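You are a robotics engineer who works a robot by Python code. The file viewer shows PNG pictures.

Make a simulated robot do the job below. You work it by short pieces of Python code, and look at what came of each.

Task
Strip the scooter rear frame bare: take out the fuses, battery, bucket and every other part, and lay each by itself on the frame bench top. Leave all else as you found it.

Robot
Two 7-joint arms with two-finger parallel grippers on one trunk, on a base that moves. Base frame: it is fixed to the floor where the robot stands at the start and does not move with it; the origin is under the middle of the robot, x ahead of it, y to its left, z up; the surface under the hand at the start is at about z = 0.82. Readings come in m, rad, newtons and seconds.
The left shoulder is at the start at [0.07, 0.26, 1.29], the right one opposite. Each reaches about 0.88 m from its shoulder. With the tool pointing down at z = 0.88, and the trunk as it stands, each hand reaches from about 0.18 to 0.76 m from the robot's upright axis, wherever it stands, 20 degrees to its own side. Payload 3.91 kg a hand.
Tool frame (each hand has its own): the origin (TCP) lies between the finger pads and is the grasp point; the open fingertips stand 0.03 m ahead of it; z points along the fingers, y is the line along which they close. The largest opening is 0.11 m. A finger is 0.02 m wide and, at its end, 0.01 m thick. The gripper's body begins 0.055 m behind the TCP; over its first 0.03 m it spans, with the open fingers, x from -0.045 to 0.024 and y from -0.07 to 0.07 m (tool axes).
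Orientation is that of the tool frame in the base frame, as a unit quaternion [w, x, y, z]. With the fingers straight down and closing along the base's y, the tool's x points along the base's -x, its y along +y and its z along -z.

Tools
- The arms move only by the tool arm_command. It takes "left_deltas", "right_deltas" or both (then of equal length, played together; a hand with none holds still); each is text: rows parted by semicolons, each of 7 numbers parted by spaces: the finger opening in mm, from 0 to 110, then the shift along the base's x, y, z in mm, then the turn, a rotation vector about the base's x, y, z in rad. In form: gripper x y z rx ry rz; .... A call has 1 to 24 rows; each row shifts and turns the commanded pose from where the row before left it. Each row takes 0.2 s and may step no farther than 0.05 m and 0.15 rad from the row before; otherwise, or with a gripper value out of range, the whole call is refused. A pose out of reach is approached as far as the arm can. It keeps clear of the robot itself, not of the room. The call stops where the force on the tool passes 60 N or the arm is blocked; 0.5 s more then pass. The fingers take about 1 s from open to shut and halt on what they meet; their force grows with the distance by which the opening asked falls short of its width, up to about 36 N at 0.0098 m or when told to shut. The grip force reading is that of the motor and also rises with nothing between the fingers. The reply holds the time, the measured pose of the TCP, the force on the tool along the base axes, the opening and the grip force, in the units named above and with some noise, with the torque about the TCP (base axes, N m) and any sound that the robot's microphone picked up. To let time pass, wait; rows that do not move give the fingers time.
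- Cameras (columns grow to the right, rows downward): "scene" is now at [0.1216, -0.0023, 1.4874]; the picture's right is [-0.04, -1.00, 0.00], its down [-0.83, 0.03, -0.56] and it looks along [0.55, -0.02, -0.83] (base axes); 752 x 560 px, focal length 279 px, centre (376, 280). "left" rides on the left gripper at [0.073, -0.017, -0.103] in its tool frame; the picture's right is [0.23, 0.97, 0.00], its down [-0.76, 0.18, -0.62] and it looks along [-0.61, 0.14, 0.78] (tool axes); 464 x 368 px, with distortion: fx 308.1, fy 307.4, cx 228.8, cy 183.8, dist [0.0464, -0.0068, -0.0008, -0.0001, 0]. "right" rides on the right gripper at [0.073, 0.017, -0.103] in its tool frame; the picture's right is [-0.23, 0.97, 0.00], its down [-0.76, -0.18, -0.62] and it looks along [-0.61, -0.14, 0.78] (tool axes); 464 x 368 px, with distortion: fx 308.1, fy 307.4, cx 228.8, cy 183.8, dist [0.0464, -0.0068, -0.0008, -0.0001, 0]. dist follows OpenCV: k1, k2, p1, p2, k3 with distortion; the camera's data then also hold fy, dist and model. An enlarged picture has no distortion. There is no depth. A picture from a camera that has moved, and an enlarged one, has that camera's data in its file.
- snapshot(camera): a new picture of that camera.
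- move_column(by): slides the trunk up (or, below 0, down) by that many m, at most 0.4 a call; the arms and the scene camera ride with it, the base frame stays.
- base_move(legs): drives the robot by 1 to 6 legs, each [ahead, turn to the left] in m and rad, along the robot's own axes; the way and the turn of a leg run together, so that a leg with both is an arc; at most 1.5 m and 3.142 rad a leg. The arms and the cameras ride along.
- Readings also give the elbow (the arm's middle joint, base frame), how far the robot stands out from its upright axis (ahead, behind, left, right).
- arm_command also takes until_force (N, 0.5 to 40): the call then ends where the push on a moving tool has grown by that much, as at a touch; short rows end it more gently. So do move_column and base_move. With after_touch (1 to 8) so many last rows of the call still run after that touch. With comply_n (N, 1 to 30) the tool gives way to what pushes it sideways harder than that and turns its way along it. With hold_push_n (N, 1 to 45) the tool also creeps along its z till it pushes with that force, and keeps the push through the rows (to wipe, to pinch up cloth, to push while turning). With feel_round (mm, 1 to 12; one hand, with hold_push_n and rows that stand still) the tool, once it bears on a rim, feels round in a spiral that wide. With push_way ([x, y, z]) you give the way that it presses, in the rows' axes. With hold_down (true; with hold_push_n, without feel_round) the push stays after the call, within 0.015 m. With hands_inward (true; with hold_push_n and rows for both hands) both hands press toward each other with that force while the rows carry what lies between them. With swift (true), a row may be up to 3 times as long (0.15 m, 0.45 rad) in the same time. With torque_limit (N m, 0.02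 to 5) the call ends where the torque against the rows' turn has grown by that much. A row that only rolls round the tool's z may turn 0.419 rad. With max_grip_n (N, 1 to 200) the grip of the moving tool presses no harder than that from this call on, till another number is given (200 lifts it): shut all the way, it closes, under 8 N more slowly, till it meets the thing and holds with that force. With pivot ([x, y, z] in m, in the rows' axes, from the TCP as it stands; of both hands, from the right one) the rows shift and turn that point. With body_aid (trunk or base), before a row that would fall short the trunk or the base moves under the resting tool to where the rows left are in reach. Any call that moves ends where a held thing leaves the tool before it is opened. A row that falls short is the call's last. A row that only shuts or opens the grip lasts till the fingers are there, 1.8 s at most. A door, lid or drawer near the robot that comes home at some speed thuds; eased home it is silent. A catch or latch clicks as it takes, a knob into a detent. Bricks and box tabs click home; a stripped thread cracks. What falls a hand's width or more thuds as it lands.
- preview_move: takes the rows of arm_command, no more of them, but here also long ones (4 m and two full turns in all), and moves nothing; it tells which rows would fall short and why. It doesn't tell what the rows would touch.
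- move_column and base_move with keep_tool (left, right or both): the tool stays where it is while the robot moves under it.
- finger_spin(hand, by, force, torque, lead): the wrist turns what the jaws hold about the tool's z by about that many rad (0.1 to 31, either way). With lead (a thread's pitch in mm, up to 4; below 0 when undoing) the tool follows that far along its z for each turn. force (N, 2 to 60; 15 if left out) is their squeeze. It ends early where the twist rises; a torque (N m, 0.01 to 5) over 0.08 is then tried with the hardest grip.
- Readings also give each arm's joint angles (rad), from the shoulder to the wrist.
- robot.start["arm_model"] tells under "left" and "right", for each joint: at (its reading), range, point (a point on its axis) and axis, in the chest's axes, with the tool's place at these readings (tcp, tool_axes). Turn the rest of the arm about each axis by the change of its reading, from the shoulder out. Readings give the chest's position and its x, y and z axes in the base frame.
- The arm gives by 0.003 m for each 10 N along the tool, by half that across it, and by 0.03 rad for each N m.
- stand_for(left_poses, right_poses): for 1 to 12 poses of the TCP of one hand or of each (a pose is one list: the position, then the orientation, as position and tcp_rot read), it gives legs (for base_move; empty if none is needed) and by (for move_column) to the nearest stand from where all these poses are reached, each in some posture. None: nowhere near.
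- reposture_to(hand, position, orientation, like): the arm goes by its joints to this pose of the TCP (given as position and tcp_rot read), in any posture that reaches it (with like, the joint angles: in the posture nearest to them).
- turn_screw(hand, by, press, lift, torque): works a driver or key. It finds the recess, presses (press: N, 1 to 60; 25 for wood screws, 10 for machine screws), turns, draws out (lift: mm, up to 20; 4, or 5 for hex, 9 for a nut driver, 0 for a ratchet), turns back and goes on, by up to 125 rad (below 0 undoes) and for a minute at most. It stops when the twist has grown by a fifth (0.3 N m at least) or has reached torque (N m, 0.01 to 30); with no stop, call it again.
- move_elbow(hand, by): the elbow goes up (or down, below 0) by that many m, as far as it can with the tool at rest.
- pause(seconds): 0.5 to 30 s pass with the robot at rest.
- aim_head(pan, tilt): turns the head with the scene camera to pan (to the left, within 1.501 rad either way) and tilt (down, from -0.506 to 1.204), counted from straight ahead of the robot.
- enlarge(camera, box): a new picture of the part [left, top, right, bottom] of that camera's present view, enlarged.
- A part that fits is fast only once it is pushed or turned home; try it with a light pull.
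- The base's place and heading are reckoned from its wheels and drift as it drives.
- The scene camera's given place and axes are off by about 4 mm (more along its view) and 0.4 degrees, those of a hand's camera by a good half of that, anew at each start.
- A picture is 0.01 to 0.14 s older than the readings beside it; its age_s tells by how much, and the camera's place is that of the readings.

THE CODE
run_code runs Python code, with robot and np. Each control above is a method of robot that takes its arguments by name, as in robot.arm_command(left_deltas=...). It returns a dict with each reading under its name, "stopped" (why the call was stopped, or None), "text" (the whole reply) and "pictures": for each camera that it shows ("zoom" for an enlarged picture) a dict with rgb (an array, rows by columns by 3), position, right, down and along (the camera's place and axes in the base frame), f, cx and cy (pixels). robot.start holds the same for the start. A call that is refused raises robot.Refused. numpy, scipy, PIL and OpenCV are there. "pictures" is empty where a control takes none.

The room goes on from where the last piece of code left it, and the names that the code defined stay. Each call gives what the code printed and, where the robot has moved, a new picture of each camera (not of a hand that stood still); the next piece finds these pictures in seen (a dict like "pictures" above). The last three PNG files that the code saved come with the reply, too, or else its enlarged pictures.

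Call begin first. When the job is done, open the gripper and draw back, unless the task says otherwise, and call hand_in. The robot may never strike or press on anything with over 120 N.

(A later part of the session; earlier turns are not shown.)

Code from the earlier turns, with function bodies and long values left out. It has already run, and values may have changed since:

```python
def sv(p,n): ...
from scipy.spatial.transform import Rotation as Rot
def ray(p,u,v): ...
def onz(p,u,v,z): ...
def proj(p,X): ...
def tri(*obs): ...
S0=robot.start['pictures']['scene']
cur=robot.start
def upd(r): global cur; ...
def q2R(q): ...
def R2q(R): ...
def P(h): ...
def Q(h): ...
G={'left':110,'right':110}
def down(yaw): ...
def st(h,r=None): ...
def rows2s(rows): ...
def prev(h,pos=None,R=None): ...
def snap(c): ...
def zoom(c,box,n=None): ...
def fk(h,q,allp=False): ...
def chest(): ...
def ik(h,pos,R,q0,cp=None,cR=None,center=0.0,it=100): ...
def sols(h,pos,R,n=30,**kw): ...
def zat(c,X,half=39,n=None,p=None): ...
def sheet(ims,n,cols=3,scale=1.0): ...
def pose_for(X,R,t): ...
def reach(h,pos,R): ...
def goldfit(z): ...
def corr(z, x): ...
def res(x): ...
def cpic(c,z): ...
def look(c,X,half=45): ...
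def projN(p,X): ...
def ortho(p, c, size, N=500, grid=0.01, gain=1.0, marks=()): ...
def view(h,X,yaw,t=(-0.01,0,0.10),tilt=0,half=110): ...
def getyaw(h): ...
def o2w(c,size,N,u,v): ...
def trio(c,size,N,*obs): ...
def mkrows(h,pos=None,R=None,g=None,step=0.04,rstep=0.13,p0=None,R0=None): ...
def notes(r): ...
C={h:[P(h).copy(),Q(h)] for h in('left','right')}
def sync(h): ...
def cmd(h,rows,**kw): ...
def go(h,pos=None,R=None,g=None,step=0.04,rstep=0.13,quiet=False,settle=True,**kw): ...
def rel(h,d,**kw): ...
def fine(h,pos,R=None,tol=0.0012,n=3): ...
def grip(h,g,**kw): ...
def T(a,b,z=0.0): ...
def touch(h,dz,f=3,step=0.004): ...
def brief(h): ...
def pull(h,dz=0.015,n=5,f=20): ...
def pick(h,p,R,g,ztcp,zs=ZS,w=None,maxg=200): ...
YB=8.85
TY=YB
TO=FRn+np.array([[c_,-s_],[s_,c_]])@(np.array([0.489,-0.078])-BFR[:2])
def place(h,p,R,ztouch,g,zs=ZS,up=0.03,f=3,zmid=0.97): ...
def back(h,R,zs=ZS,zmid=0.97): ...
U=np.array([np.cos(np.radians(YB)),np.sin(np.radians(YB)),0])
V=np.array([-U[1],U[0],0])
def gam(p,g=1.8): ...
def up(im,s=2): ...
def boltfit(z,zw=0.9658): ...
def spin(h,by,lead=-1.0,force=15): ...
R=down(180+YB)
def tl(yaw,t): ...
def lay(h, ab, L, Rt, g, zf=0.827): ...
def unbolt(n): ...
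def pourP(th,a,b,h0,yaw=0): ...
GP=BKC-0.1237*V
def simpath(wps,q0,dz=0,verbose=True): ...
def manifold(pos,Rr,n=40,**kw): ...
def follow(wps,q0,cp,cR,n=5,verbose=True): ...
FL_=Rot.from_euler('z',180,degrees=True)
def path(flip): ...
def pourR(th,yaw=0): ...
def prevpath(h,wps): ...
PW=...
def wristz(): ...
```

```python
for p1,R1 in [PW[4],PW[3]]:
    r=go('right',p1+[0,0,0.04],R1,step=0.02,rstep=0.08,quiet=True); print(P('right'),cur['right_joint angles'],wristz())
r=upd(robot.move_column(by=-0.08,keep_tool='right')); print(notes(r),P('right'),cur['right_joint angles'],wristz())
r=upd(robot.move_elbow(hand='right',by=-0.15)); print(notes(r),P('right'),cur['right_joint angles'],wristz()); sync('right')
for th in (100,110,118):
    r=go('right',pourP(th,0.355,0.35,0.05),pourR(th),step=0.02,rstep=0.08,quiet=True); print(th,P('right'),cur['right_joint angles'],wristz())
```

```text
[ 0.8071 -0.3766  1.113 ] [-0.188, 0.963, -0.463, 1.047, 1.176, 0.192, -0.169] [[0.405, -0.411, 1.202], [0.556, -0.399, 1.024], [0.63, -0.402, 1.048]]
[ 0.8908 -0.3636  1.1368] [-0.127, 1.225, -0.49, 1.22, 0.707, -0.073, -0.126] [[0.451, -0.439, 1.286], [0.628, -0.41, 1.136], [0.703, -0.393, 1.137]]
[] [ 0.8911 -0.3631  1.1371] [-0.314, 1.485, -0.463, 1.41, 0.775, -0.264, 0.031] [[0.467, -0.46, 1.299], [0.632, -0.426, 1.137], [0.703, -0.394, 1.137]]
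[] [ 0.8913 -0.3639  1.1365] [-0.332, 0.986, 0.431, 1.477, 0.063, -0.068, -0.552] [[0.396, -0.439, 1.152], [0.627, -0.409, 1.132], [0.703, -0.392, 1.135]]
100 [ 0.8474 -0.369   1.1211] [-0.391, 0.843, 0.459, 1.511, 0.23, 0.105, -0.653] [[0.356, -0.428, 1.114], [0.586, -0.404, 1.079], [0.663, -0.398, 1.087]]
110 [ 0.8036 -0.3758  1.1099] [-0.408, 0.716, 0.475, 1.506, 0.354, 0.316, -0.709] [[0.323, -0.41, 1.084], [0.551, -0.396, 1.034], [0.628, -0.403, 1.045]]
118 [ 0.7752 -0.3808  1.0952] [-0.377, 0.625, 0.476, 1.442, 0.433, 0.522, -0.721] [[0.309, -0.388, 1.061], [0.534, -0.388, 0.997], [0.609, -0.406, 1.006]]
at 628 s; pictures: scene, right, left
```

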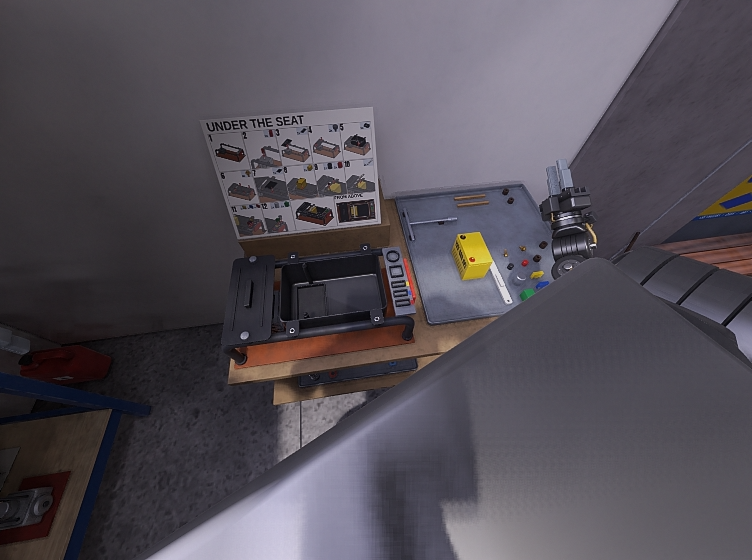

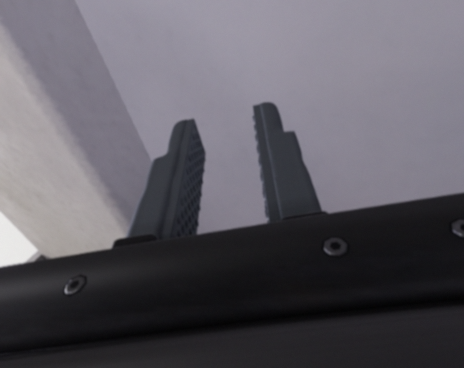

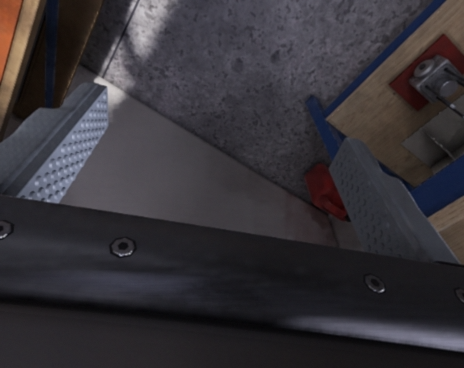

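```python
r=go('right',pourP(90,0.355,0.35,0.06),pourR(90),step=0.02,rstep=0.08,quiet=True)
r=upd(robot.move_elbow(hand='right',by=0.25)); print(notes(r),P('right'),cur['right_joint angles'],wristz()); sync('right')
for p1,R1 in [PW[1],PW[0],(T(0.20,0.22,1.08),pourR(0))]:
    print(prev('right',p1+[0,0,0.02],R1))
    r=go('right',p1+[0,0,0.02],R1,step=0.02,rstep=0.08,quiet=True); print(P('right'),cur['right_joint angles'],wristz())
    if r['stopped'] or notes(r): break
```

```text
['right hand out of reach, approached as far as the arm can: row 1'] [ 0.8908 -0.3644  1.1342] [-0.133, 1.522, -0.691, 1.412, 0.801, -0.288, 0.077] [[0.473, -0.455, 1.304], [0.634, -0.426, 1.137], [0.704, -0.393, 1.135]]
every row is in reach
[ 0.8805 -0.3644  1.1624] [-0.175, 1.944, -0.677, 1.59, 0.192, -0.211, 0.56] [[0.486, -0.427, 1.459], [0.66, -0.41, 1.303], [0.719, -0.387, 1.258]]
every row is in reach
[ 0.8036 -0.3144  1.1103] [-0.442, 2.166, -0.445, 1.695, -0.26, 0.108, 0.85] [[0.522, -0.359, 1.515], [0.685, -0.325, 1.35], [0.724, -0.325, 1.283]]
every row is in reach
[ 0.722  -0.2582  1.1001] [-0.6, 2.344, -0.314, 1.782, -0.438, 0.422, 1.019] [[0.549, -0.291, 1.541], [0.693, -0.245, 1.362], [0.722, -0.257, 1.291]]
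at 639 s; pictures: scene, right
```

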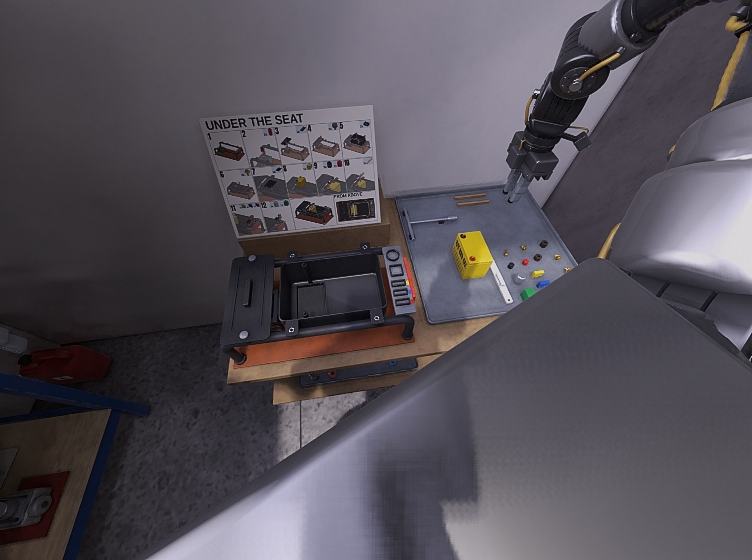

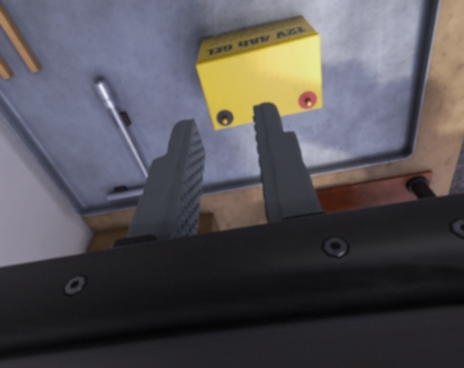

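```python
for p1,R1 in [PW[0],PW[1]]:
    r=go('right',p1+[0,0,0.02],R1,step=0.03,rstep=0.1,quiet=True)
print(cur['right_joint angles'],cur['right_elbow'])
def swap(j1=1.5):
    h='right'
    for i in range(4):
        j2=cur['right_joint angles'][1]
        if abs(j2-1.571)<0.04: break
        r=upd(robot.move_elbow(hand=h,by=float(np.clip((1.571-j2)*0.3,-0.15,0.15)))); print(notes(r),cur['right_joint angles'])
    q=np.array(cur['right_joint angles']); q2=q.copy(); q2[0]=j1; q2[2]=q[2]-(j1-q[0])
    dev=[np.linalg.norm(fk(h,q+(q2-q)*t)[0]-fk(h,q)[0]) for t in np.linspace(0,1,6)]; print(q2,np.round(dev,3))
    assert max(dev)<0.05 and q2[2]>-2.5
    r=upd(robot.reposture_to(hand=h,position=list(P(h)),orientation=R2q(Q(h)),like=list(q2))); sync(h); print(notes(r),P(h),cur['right_joint angles'])
swap(1.4)
```

```text
[-0.166, 1.936, -0.679, 1.583, 0.194, -0.201, 0.546] [0.4835, -0.4291, 1.4567]
[] [1.187, 1.716, -1.447, 1.581, -0.293, -0.215, 0.183]
[] [1.911, 1.737, -1.974, 1.574, -0.461, -0.246, 0.075]
[] [2.496, 1.822, -2.334, 1.557, -0.634, -0.304, -0.066]
[] [2.948, 1.988, -2.423, 1.524, -0.894, -0.435, -0.272]
[ 1.4    1.988 -0.875  1.524 -0.894 -0.435 -0.272] [0.    0.087 0.168 0.24  0.3   0.347]
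Traceback (most recent call last):
  File "code57", line 15, in <module>
    swap(1.4)
    ~~~~^^^^^
  File "code57", line 13, in swap
    assert max(dev)<0.05 and q2[2]>-2.5
           ^^^^^^^^^^^^^^^^^^^^^^^^^^^^
AssertionError
at 650 s; pictures: scene, right
```

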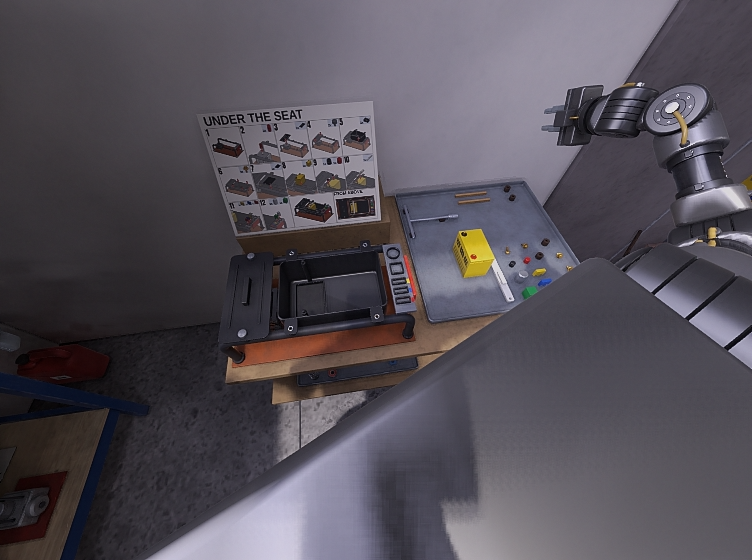

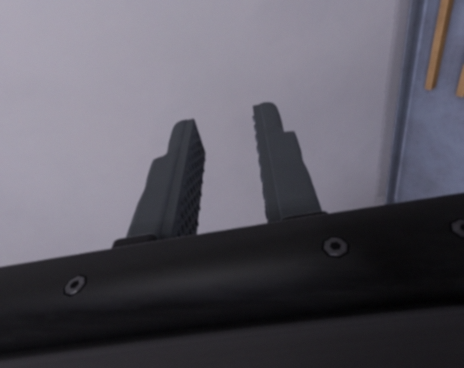

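```python
print(cur['right_elbow'])
for i in range(5):
    if cur['right_joint angles'][0]<1.9: break
    r=upd(robot.move_elbow(hand='right',by=0.05)); print(notes(r),cur['right_joint angles'],cur['right_elbow'])
sync('right')
for p1,R1 in [PW[0],(T(0.20,0.22,1.08),pourR(0)),(T(0.12,0.1,1.08),down(188.85))]:
    print(prev('right',p1,R1))
    r=go('right',p1,R1,step=0.03,rstep=0.1,quiet=True); print(P('right'),cur['right_joint angles'])
    if r['stopped'] or notes(r): break
```

```text
[0.4433, -0.4484, 1.1991]
[] [2.634, 1.859, -2.381, 1.552, -0.705, -0.332, -0.113] [0.4353, -0.4721, 1.2495]
[] [2.135, 1.758, -2.119, 1.571, -0.522, -0.262, 0.033] [0.4318, -0.4828, 1.2993]
[] [1.447, 1.716, -1.641, 1.58, -0.347, -0.223, 0.147] [0.4381, -0.4814, 1.3405]
every row is in reach
[ 0.8026 -0.318   1.0895] [1.44, 1.559, -1.504, 1.581, -1.107, -0.178, 0.391]
every row is in reach
[ 0.7218 -0.2579  1.0775] [1.773, 1.375, -1.864, 1.635, -1.475, 0.031, 0.66]
every row is in reach
[ 0.6238 -0.1522  1.077 ] [1.887, 1.269, -2.03, 2.155, -1.389, -0.01, -0.304]
at 663 s; pictures: scene, right
```

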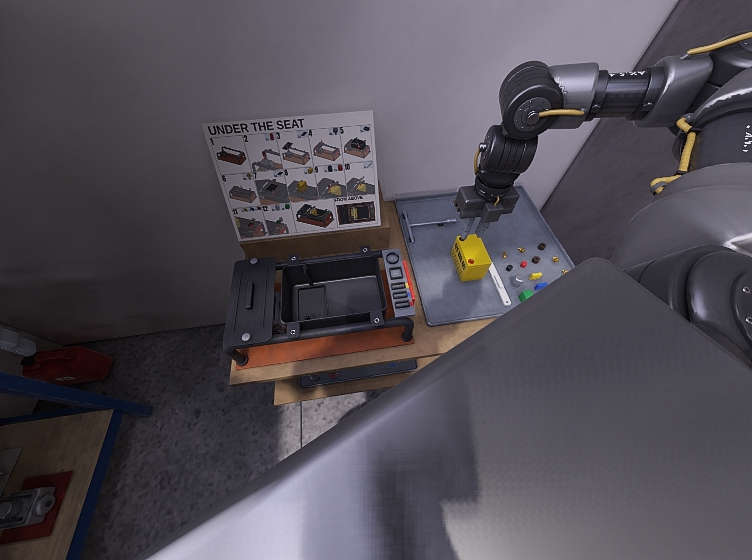

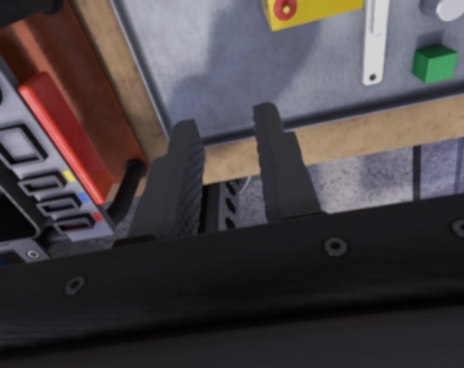

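```python
sc=seen['scene']
def toT(p): 
    d=np.array(p[:2])-TO; c,s_=np.cos(np.radians(TY)),np.sin(np.radians(TY)); return np.array([d[0]*c+d[1]*s_,d[0]*s_-d[1]*c,p[2]])
r=go('right',[0.60,0.08,1.10],down(278.85),quiet=True)
r=go('right',[0.57,0.08,1.10],down(365),quiet=True); print(cur['right_joint angles'])
rc=cpic('right',snap('right')); sv(rc,'a.png')
for n,a,b in [('pBR',(353,203),(381,227)),('pTR',(337,79),(373,111)),('pBL',(204,221),(240,242)),('pTL',(158,93),(203,123))]:
    X,e=tri((S0,*a),(sc,*b)); print(n,X,toT(X),np.array(e))
```

```text
[1.93, 0.574, -2.059, 2.114, -1.173, 0.11, -2.756]
pBR [0.7889 0.0489 0.9077] [ 0.3132 -0.0728  0.9077] [5.7 5.7]
pTR [0.9584 0.074  1.1716] [ 0.4846 -0.0715  1.1716] [5.6 5.6]
pBL [0.705  0.4609 0.9295] [ 0.2938 -0.4928  0.9295] [4.8 4.8]
pTL [0.885  0.501  1.1764] [ 0.4778 -0.5047  1.1764] [5.8 5.8]
at 669 s; pictures: scene, right, a.png
```

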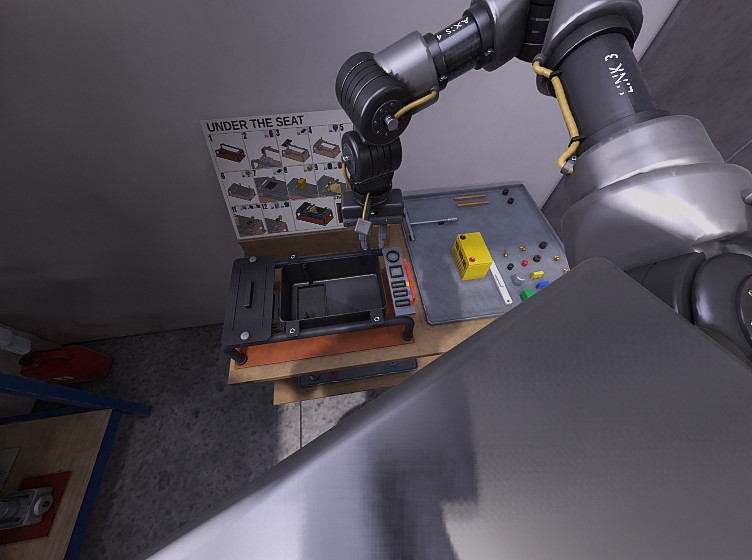

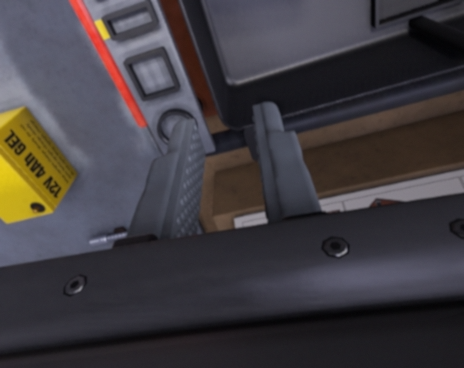

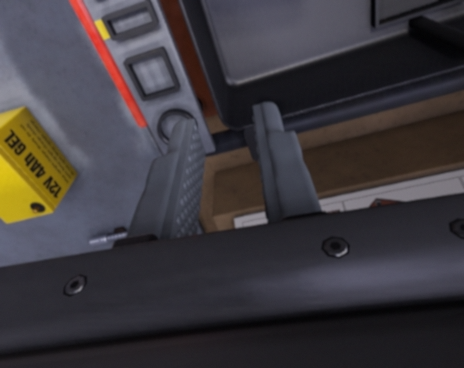

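```python
RG=down(YB)
go('right',[GP[0],GP[1],1.05],RG,g=9,quiet=True); print(cur['right_joint angles'])
go('right',[GP[0],GP[1],1.002],RG,quiet=True); fine('right',[GP[0],GP[1],1.002],RG,tol=0.0008); st('right'); print(cur['right_joint angles'])
z=look('right',[GP[0],GP[1],0.961],90)
sheet([gam(z),ortho(z,[GP[0],GP[1],0.961],0.06,N=464,grid=0.005,gain=1.8,marks=[GP,GP-0.02*U,GP+0.02*U])],'a.png',2,1.3)
```

```text
[1.815, 0.599, -2.1, 2.18, -1.14, -0.045, -2.791]
right p [0.5483 0.0574 1.0022] yaw 8.7 z [-0.002 -0.004 -1.   ] F [-0.2, 0.7, -0.4] T [0.0, 0.02, 0.03] w 0.009 gf 0.3 stop None t 671.5
[1.723, 0.581, -2.145, 2.124, -1.086, -0.136, -2.836]
at 672 s; pictures: scene, right, a.png
```

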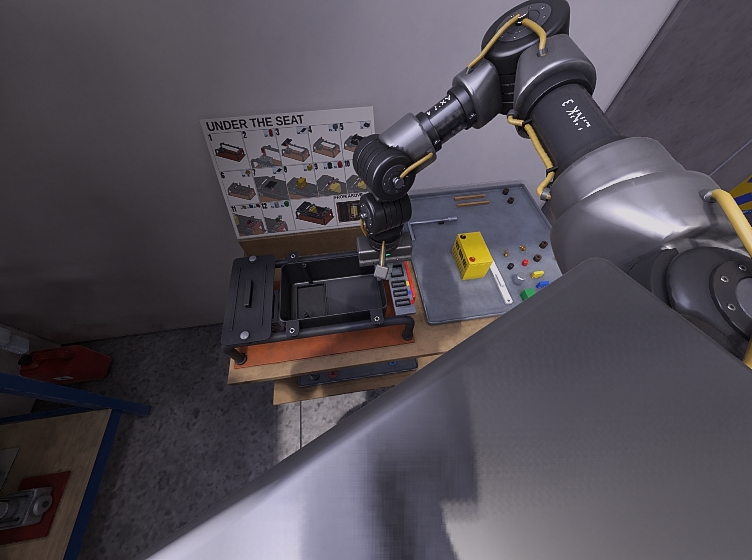

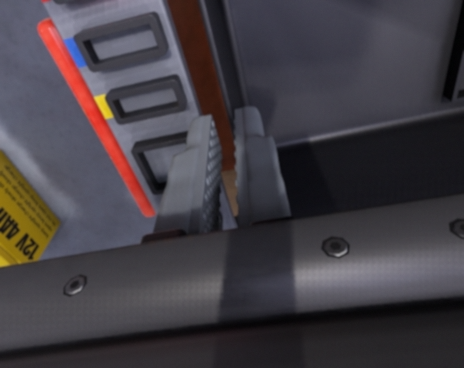

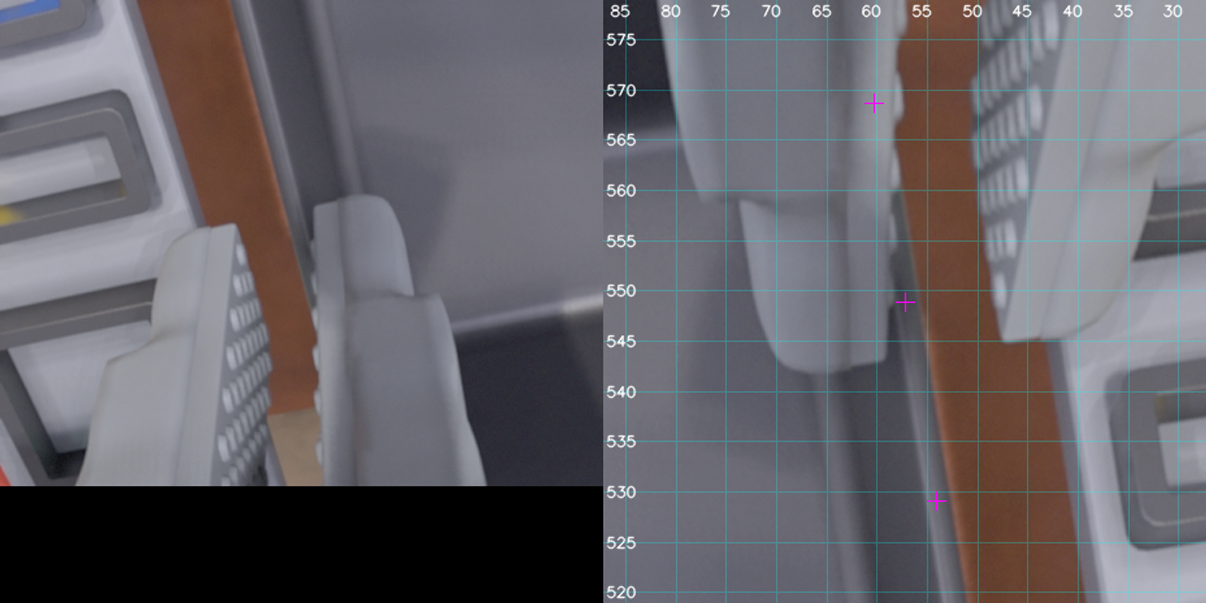

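```python
grip('right',6.5)
g0=GP+0.0002*V
go('right',[g0[0],g0[1],0.992],RG,quiet=True); fine('right',[g0[0],g0[1],0.992],RG,tol=0.0007,n=6); st('right')
r=touch('right',0.028,f=5,step=0.002); print((P('right')-g0)@V)
z=look('right',[GP[0],GP[1],0.961],90); sv({'rgb':gam(z)},'a.png')
```

```text
right p [0.5478 0.0566 1.0015] yaw 8.7 z [-0.004 -0.006 -1.   ] F [-0.2, -0.4, -0.2] T [0.0, 0.0, 0.03] w 0.0074 gf 0.1 stop None t 672.7
right p [0.548  0.0574 0.992 ] yaw 8.9 z [ 0.002  0.    -1.   ] F [0.3, 1.0, -0.1] T [0.05, 0.02, -0.01] w 0.0074 gf 0.0 stop None t 677.8
right p [0.5487 0.058  0.9633] yaw 8.9 z [ 0.002  0.    -1.   ] F [0.2, 0.1, 0.5] T [0.01, -0.01, -0.01] w 0.0074 gf 0.1 stop None t 681.0
0.0006118086098552576
at 681 s; pictures: scene, right, a.png
```

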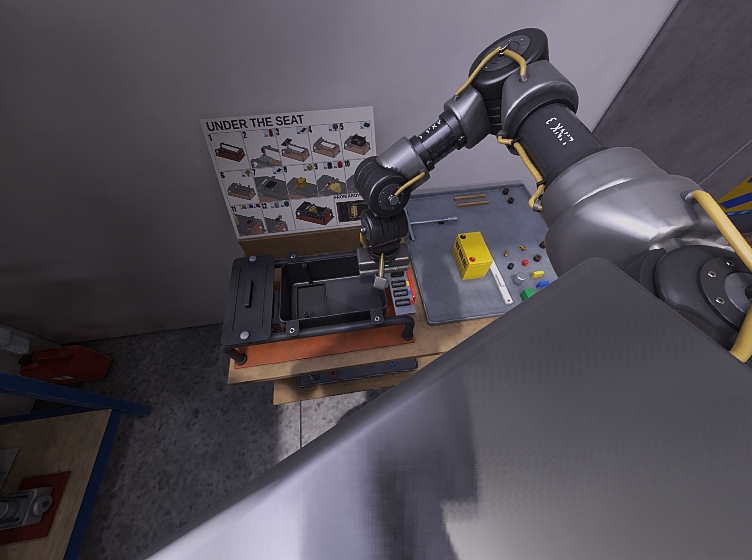

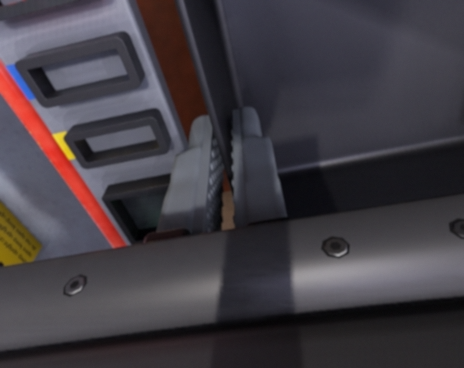

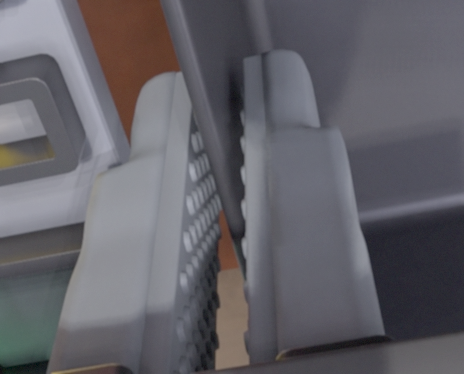

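```python
r=touch('right',0.012,f=3,step=0.002)
if r['stopped']: rel('right',[0,0,0.001])
rel('right',-0.001*V)
grip('right',0)
zg=P('right')[2]
r=pull('right',0.02,n=10,f=12)
upd(robot.pause(seconds=1.0)); st('right')
zoom('scene',[255,225,425,350],'a.png')
```

```text
right p [0.5495 0.0573 0.9583] yaw 8.9 z [ 0.002  0.    -1.   ] F [0.6, -0.7, 0.7] T [0.03, 0.0, 0.05] w 0.0074 gf 0.1 stop stopped in row 5 (right hand): the force on the tool changed by as much as was asked; the commanded pose now lies on the row's line, as far along as the tool got t 682.5
right p [0.5495 0.0573 0.9583] yaw 8.9 z [ 0.002  0.    -1.   ] F [0.3, 0.4, 0.3] T [0.0, 0.0, 0.04] w 0.0074 gf 0.1 stop None t 683.1
right p [0.5488 0.0573 0.9586] yaw 8.9 z [ 0.002  0.    -1.   ] F [0.0, 0.7, -0.7] T [0.01, 0.0, 0.02] w 0.0074 gf 0.1 stop None t 683.8
right p [0.549  0.0576 0.9585] yaw 8.9 z [ 0.002  0.    -1.   ] F [0.1, 1.1, 0.8] T [0.0, 0.0, -0.02] w 0.003 gf 35.9 stop None t 684.9
right [0.5512 0.056  0.9763] F [0.4, 0.7, -6.0] w 0.0029 gf 36.2 
right p [0.5512 0.0557 0.9762] yaw 8.9 z [ 0.004 -0.022 -1.   ] F [-0.1, -0.4, -6.0] T [-0.74, -0.08, 0.0] w 0.0029 gf 36.1 stop None t 688.5
at 688 s; pictures: scene, right, a.png
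```

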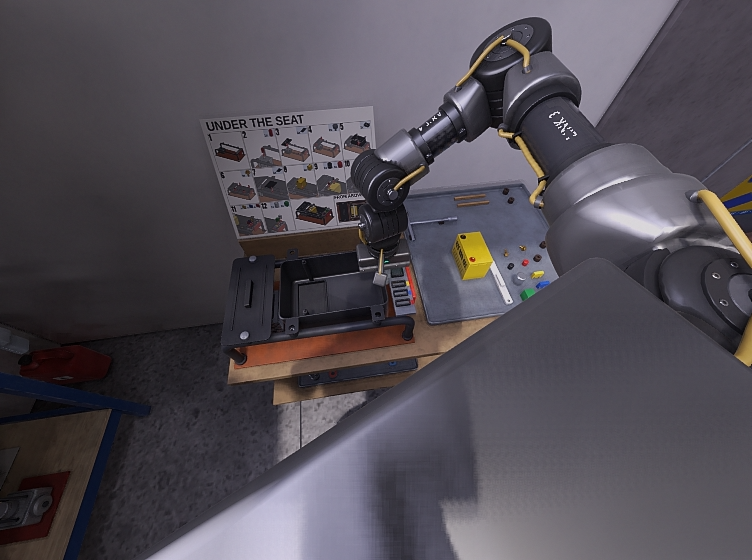

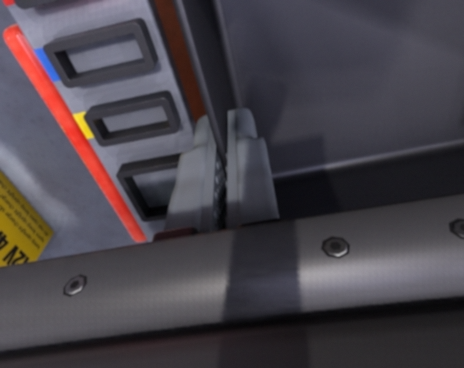

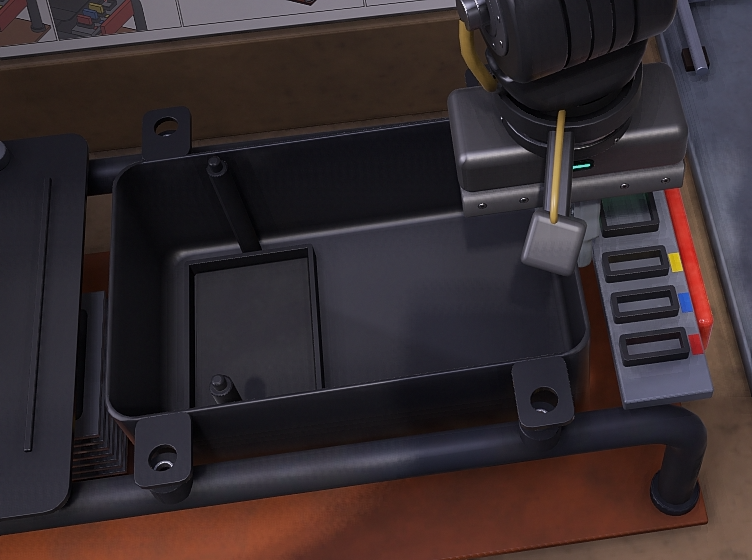

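```python
r=cmd('right',[[0,0,0,4,0,0,0]]*11,until_force=6); st('right'); assert not r['stopped']
r=upd(robot.move_column(by=0.079,until_force=6)); print(notes(r)); 
C['right'][0]=C['right'][0]*[1,1,0]+[0,0,P('right')[2]]
upd(robot.pause(seconds=1.0)); st('right'); print(cur['right_joint angles'],cur['chest position'])
zoom('scene',[245,215,435,355],'a.png')
```

```text
right p [0.5487 0.055  1.0225] yaw 8.9 z [ 0.006 -0.004 -1.   ] F [0.5, 0.3, -6.3] T [-0.76, -0.14, 0.0] w 0.0029 gf 35.8 stop None t 691.7
[]
right p [0.5497 0.0562 1.1016] yaw 8.9 z [ 0.006 -0.004 -1.   ] F [-0.3, -0.1, -5.8] T [-0.78, -0.13, -0.01] w 0.0029 gf 36.0 stop None t 698.1
[1.778, 0.586, -2.135, 2.161, -1.107, -0.098, -2.806] [0.0602, 0.0375, 1.4254]
at 698 s; pictures: scene, right, left, a.png
```

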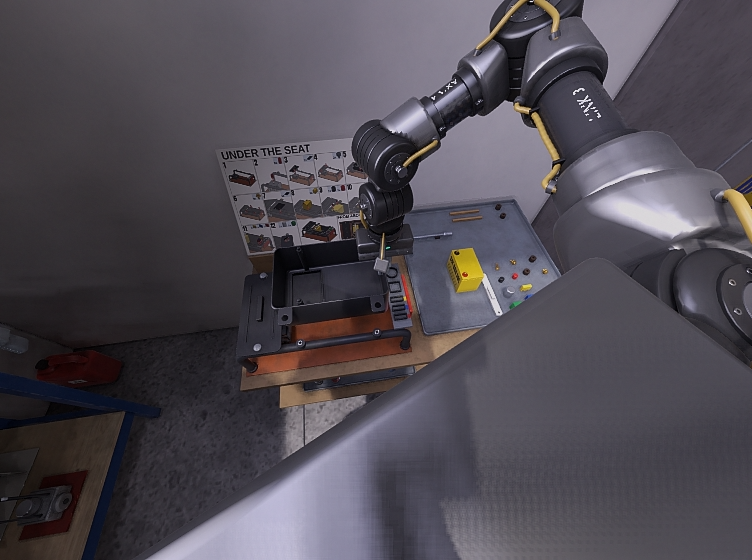

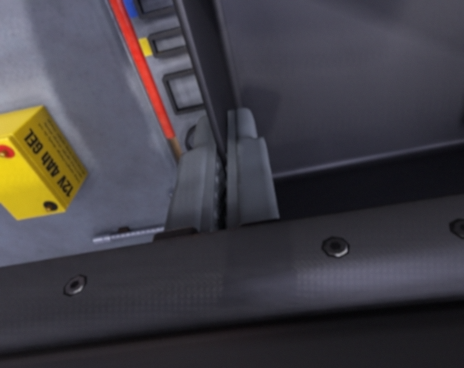

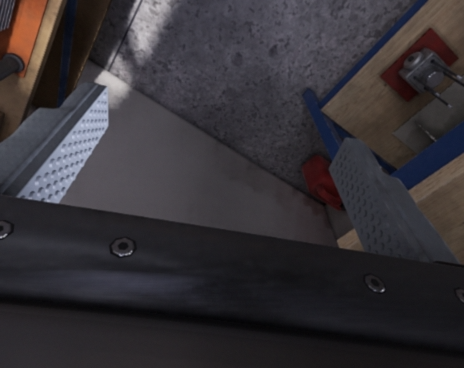

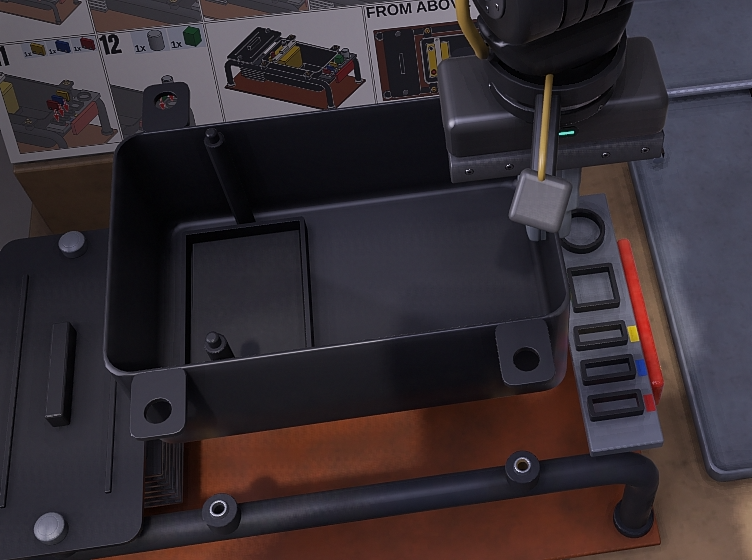

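```python
YW=[(T(0.06,0.03,1.10),down(YB-35)),(T(0.08,0.12,1.09),down(YB-90)),(T(0.12,0.18,1.08),down(YB-180)),(T(0.20,0.22,1.08),down(YB-270))]
print(prevpath('right',YW+PW))
for p1,R1 in YW:
    r=go('right',p1,R1,step=0.012,rstep=0.06); print(cur['right_joint angles'])
    if r['stopped'] or notes(r) or cur['right_width']>0.0045: break
zoom('scene',[400,170,620,350],'a.png')
```

```text
every row is in reach
right p [ 0.553  -0.0931  1.1024] yaw -25.9 z [-0.005 -0.005 -1.   ] F [-0.3, 0.7, -5.7] T [-0.67, 0.35, -0.01] w 0.0029 gf 35.9 stop None t 701.4
[1.827, 1.042, -2.21, 2.354, -1.183, -0.188, -2.47]
right p [ 0.5877 -0.1798  1.0914] yaw -81.1 z [-0.003  0.003 -1.   ] F [0.7, 0.3, -5.5] T [-0.14, 0.78, 0.02] w 0.0029 gf 35.7 stop None t 705.9
[1.787, 1.342, -2.157, 2.211, -1.236, -0.178, -1.915]
right p [ 0.637  -0.2343  1.0803] yaw -171.1 z [-0.002 -0.002 -1.   ] F [0.4, 0.5, -5.0] T [0.76, 0.13, -0.03] w 0.0029 gf 35.6 stop None t 712.8
[1.749, 1.435, -2.11, 1.974, -1.227, -0.117, -0.656]
right p [ 0.724  -0.2601  1.0805] yaw 99.2 z [ 0.001  0.002 -1.   ] F [-0.6, 0.7, -5.8] T [0.13, -0.75, 0.03] w 0.0029 gf 35.7 stop None t 720.2
[1.778, 1.323, -2.18, 1.588, -1.162, 0.044, 0.656]
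at 720 s; pictures: scene, right, left, a.png
```

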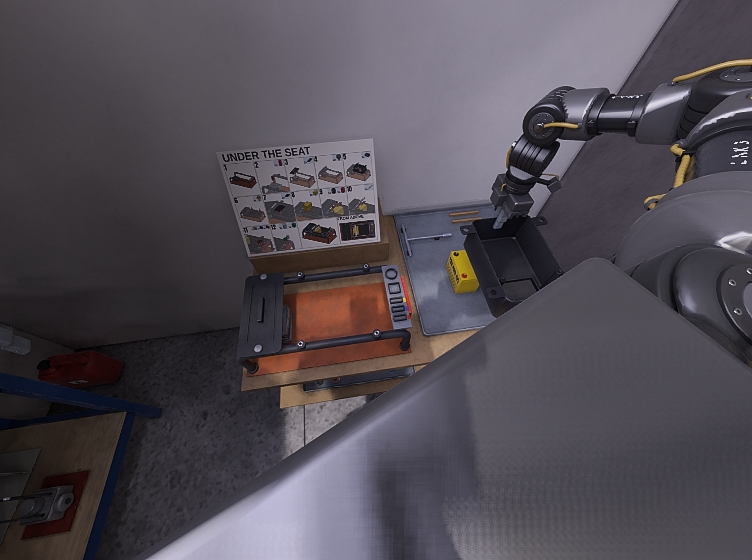

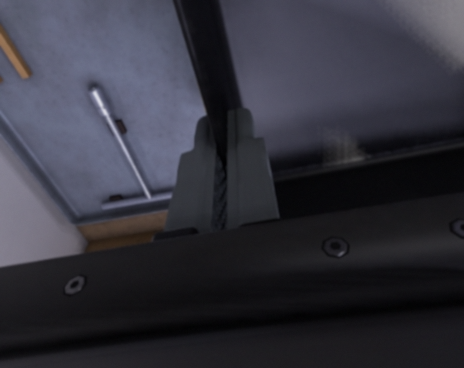

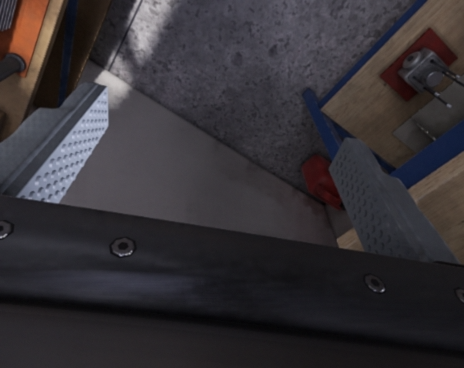

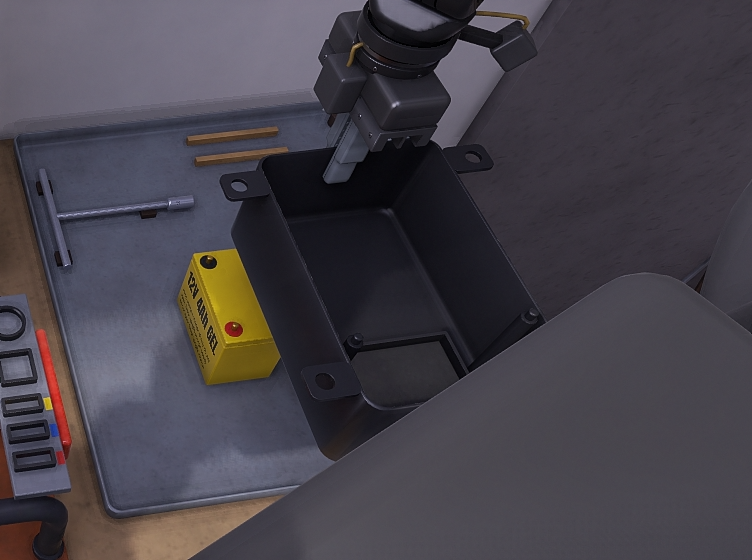

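```python
RIM=np.array([0,0.2485,-0.0025])
PW2=[(T(0.25,0.32,1.10),pourR(14)),(T(0.30,0.35,1.13),pourR(35)),(T(0.34,0.35,1.15),pourR(60)),(pourP(80,0.35,0.35,0.055),pourR(80))]
t_=prevpath('right',PW2); print(t_); assert 'every row' in t_
for p1,R1 in PW2:
    r=go('right',p1,R1,step=0.012,rstep=0.05); print(cur['right_joint angles'])
    assert not(r['stopped'] or notes(r) or cur['right_width']>0.0045)
r=upd(robot.move_column(by=-0.08,keep_tool='right')); print(notes(r),P('right'),cur['right_joint angles'],wristz())
zoom('scene',[430,150,630,330],'a.png')
```

```text
every row is in reach
right p [ 0.7867 -0.3492  1.0986] yaw 99.0 z [ 0.238  0.034 -0.971] F [-0.4, -0.3, -9.5] T [0.14, -0.84, 0.02] w 0.0029 gf 36.1 stop None t 724.1
[1.963, 1.471, -2.288, 1.407, -1.026, 0.005, 0.347]
right p [ 0.8426 -0.3719  1.1308] yaw 99.2 z [ 0.565  0.09  -0.82 ] F [-0.3, 0.1, -6.0] T [0.05, -0.41, 0.0] w 0.0029 gf 36.0 stop None t 727.3
[1.943, 1.597, -2.241, 1.421, -0.677, -0.105, 0.208]
right p [ 0.8821 -0.3662  1.1509] yaw 99.2 z [ 0.852  0.138 -0.504] F [0.2, -0.9, -6.1] T [0.03, -0.1, -0.02] w 0.0029 gf 35.7 stop None t 729.9
[1.772, 1.623, -2.339, 1.471, 0.016, -0.206, 0.171]
right p [ 0.9372 -0.3579  1.1273] yaw 98.9 z [ 0.972  0.151 -0.178] F [0.3, 0.2, -5.7] T [-0.04, 0.22, 0.0] w 0.0029 gf 35.8 stop None t 731.9
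[1.197, 1.293, -2.332, 1.052, 0.754, -0.326, 0.456]
[] [ 0.9387 -0.3567  1.1247] [1.433, 1.477, -2.213, 1.286, 0.532, -0.25, 0.241] [[0.506, -0.435, 1.327], [0.683, -0.416, 1.175], [0.753, -0.387, 1.157]]
at 734 s; pictures: scene, right, left, a.png
```

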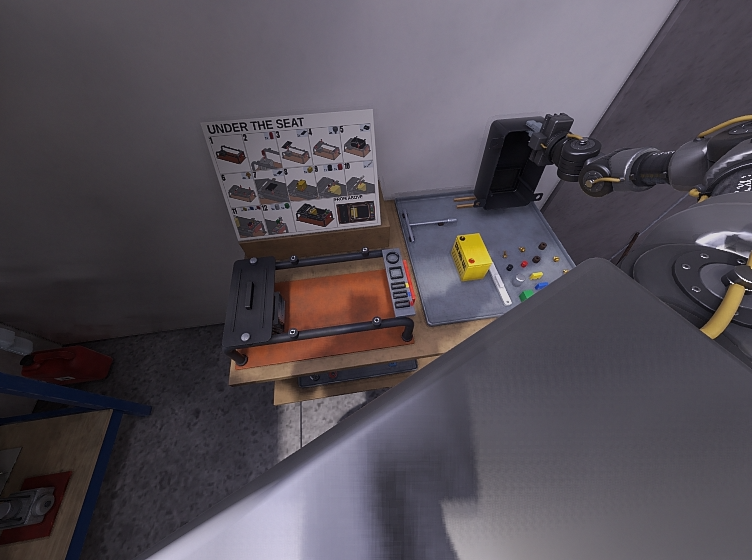

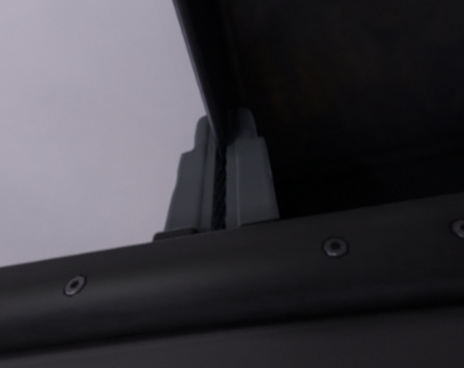

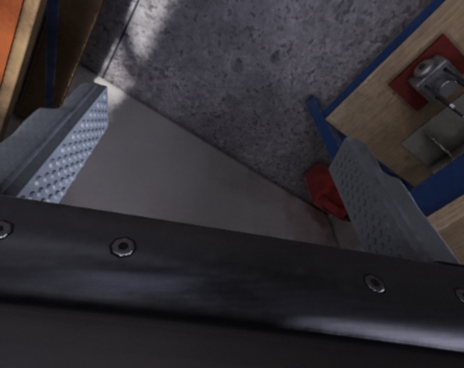

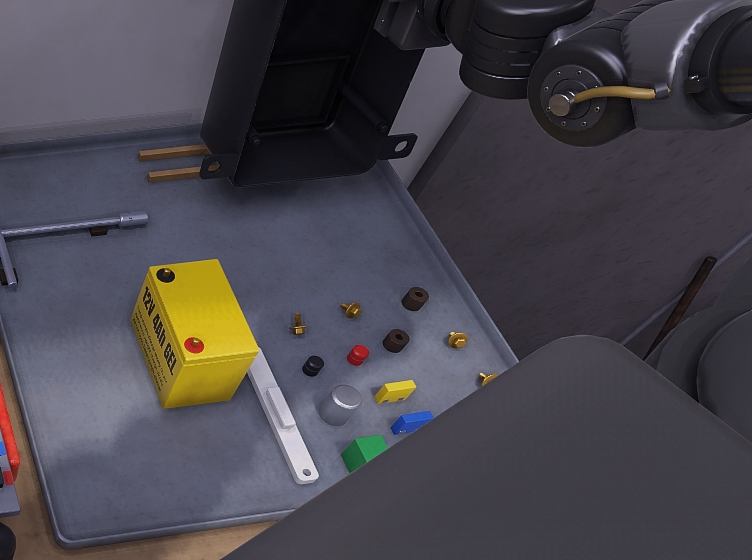

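```python
sync('right')
r=go('right',pourP(86,0.35,0.35,0.045),pourR(86),step=0.01,rstep=0.04); print(cur['right_joint angles'])
for i in range(4):
    r=upd(robot.move_elbow(hand='right',by=-0.06)); print(notes(r),P('right'),cur['right_joint angles'],cur['right_elbow'],cur['right_width'])
    if cur['right_joint angles'][0]>2.0 or cur['right_elbow'][2]<1.13: break
sync('right')
zoom('scene',[430,150,630,330],'a.png')
```

```text
right p [ 0.9083 -0.361   1.1225] yaw 98.7 z [ 0.986  0.151 -0.072] F [0.0, -0.6, -5.5] T [-0.02, 0.32, 0.0] w 0.0029 gf 36.2 stop None t 735.9
[1.3, 1.499, -2.199, 1.347, 0.761, -0.319, 0.183]
[] [ 0.9086 -0.3606  1.1227] [-0.365, 1.351, -0.126, 1.389, 0.471, -0.173, -0.112] [0.451, -0.4608, 1.2618] 0.0029
[] [ 0.909  -0.3603  1.1232] [-0.339, 1.152, 0.19, 1.408, 0.206, -0.108, -0.36] [0.4243, -0.452, 1.2042] 0.0029
[] [ 0.9091 -0.3599  1.1232] [-0.201, 0.942, 0.447, 1.412, -0.099, -0.094, -0.635] [0.411, -0.4199, 1.1401] 0.0029
[] [ 0.909  -0.359   1.1226] [0.038, 0.705, 0.77, 1.382, -0.496, -0.176, -0.997] [0.4258, -0.3487, 1.0795] 0.0029
at 742 s; pictures: scene, right, a.png
```

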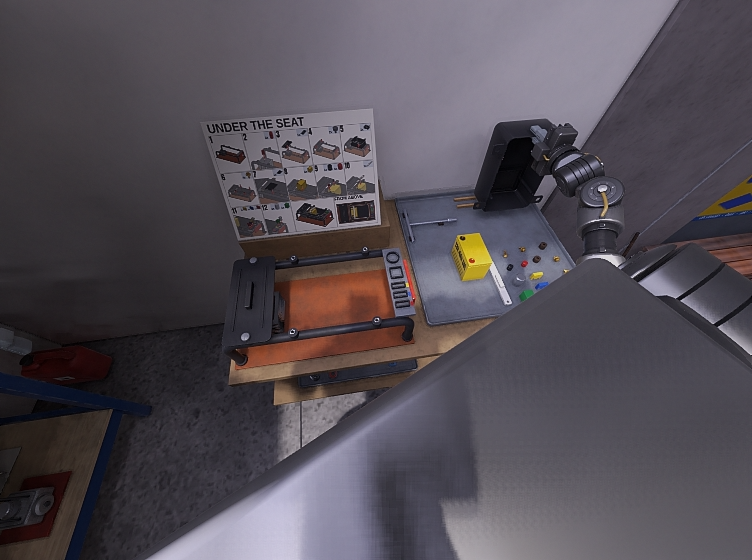

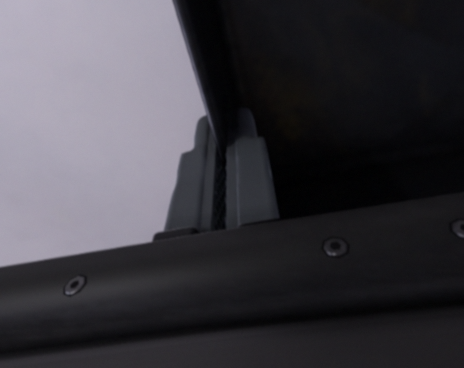

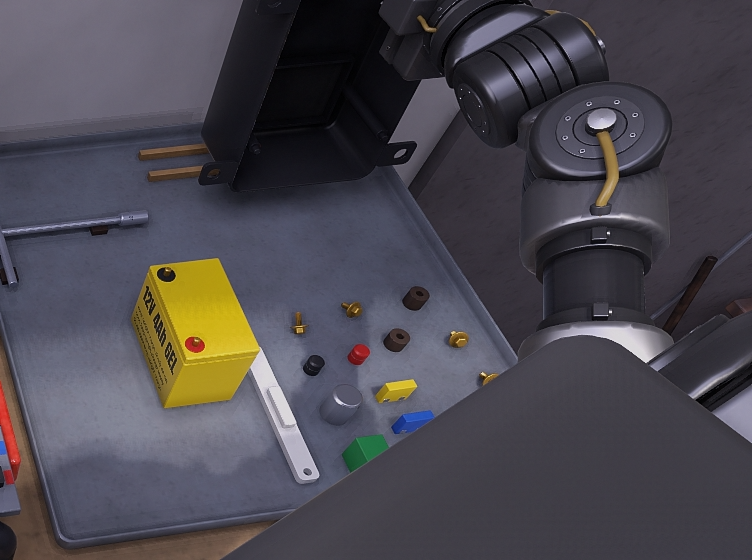

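```python
ims=[]
for th,h0 in [(92,0.03),(98,0.02),(105,0.013),(112,0.012)]:
    r=go('right',pourP(th,0.35,0.35,h0),pourR(th),step=0.006,rstep=0.03); print(cur['right_joint angles'],wristz())
    upd(robot.pause(seconds=0.5)); print(notes(cur))
    ims.append(gam(zoom('scene',[465,165,565,240]),1.7))
    if r['stopped']: break
sheet(ims,'a.png',2,0.9)
```

```text
right p [ 0.8843 -0.3645  1.104 ] yaw 99.0 z [0.987 0.157 0.025] F [0.5, 0.3, -6.1] T [-0.06, 0.38, 0.01] w 0.0029 gf 35.9 stop None t 743.9
[-0.019, 0.628, 0.82, 1.4, -0.456, -0.042, -1.058] [[0.399, -0.343, 1.058], [0.621, -0.409, 1.095], [0.697, -0.395, 1.099]]
[]
right p [ 0.8603 -0.3696  1.0942] yaw 99.0 z [0.979 0.156 0.132] F [-0.1, 0.2, -5.5] T [-0.07, 0.46, -0.01] w 0.0029 gf 36.1 stop None t 746.0
[-0.065, 0.562, 0.857, 1.403, -0.415, 0.108, -1.107] [[0.376, -0.335, 1.043], [0.597, -0.409, 1.065], [0.674, -0.401, 1.068]]
[]
right p [ 0.8292 -0.3746  1.0812] yaw 98.9 z [0.957 0.151 0.248] F [0.6, 0.0, -6.2] T [-0.09, 0.53, 0.05] w 0.0029 gf 35.5 stop None t 748.5
[-0.106, 0.49, 0.892, 1.4, -0.382, 0.284, -1.145] [[0.351, -0.324, 1.029], [0.57, -0.407, 1.034], [0.647, -0.404, 1.033]]
[]
right p [ 0.8002 -0.3793  1.0725] yaw 98.9 z [0.918 0.144 0.369] F [0.6, -0.2, -6.4] T [-0.12, 0.61, 0.02] w 0.0029 gf 35.8 stop None t 750.7
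[-0.133, 0.435, 0.916, 1.37, -0.358, 0.473, -1.178] [[0.333, -0.315, 1.02], [0.548, -0.406, 1.006], [0.625, -0.407, 1.001]]
[]
at 751 s; pictures: scene, right, a.png
```

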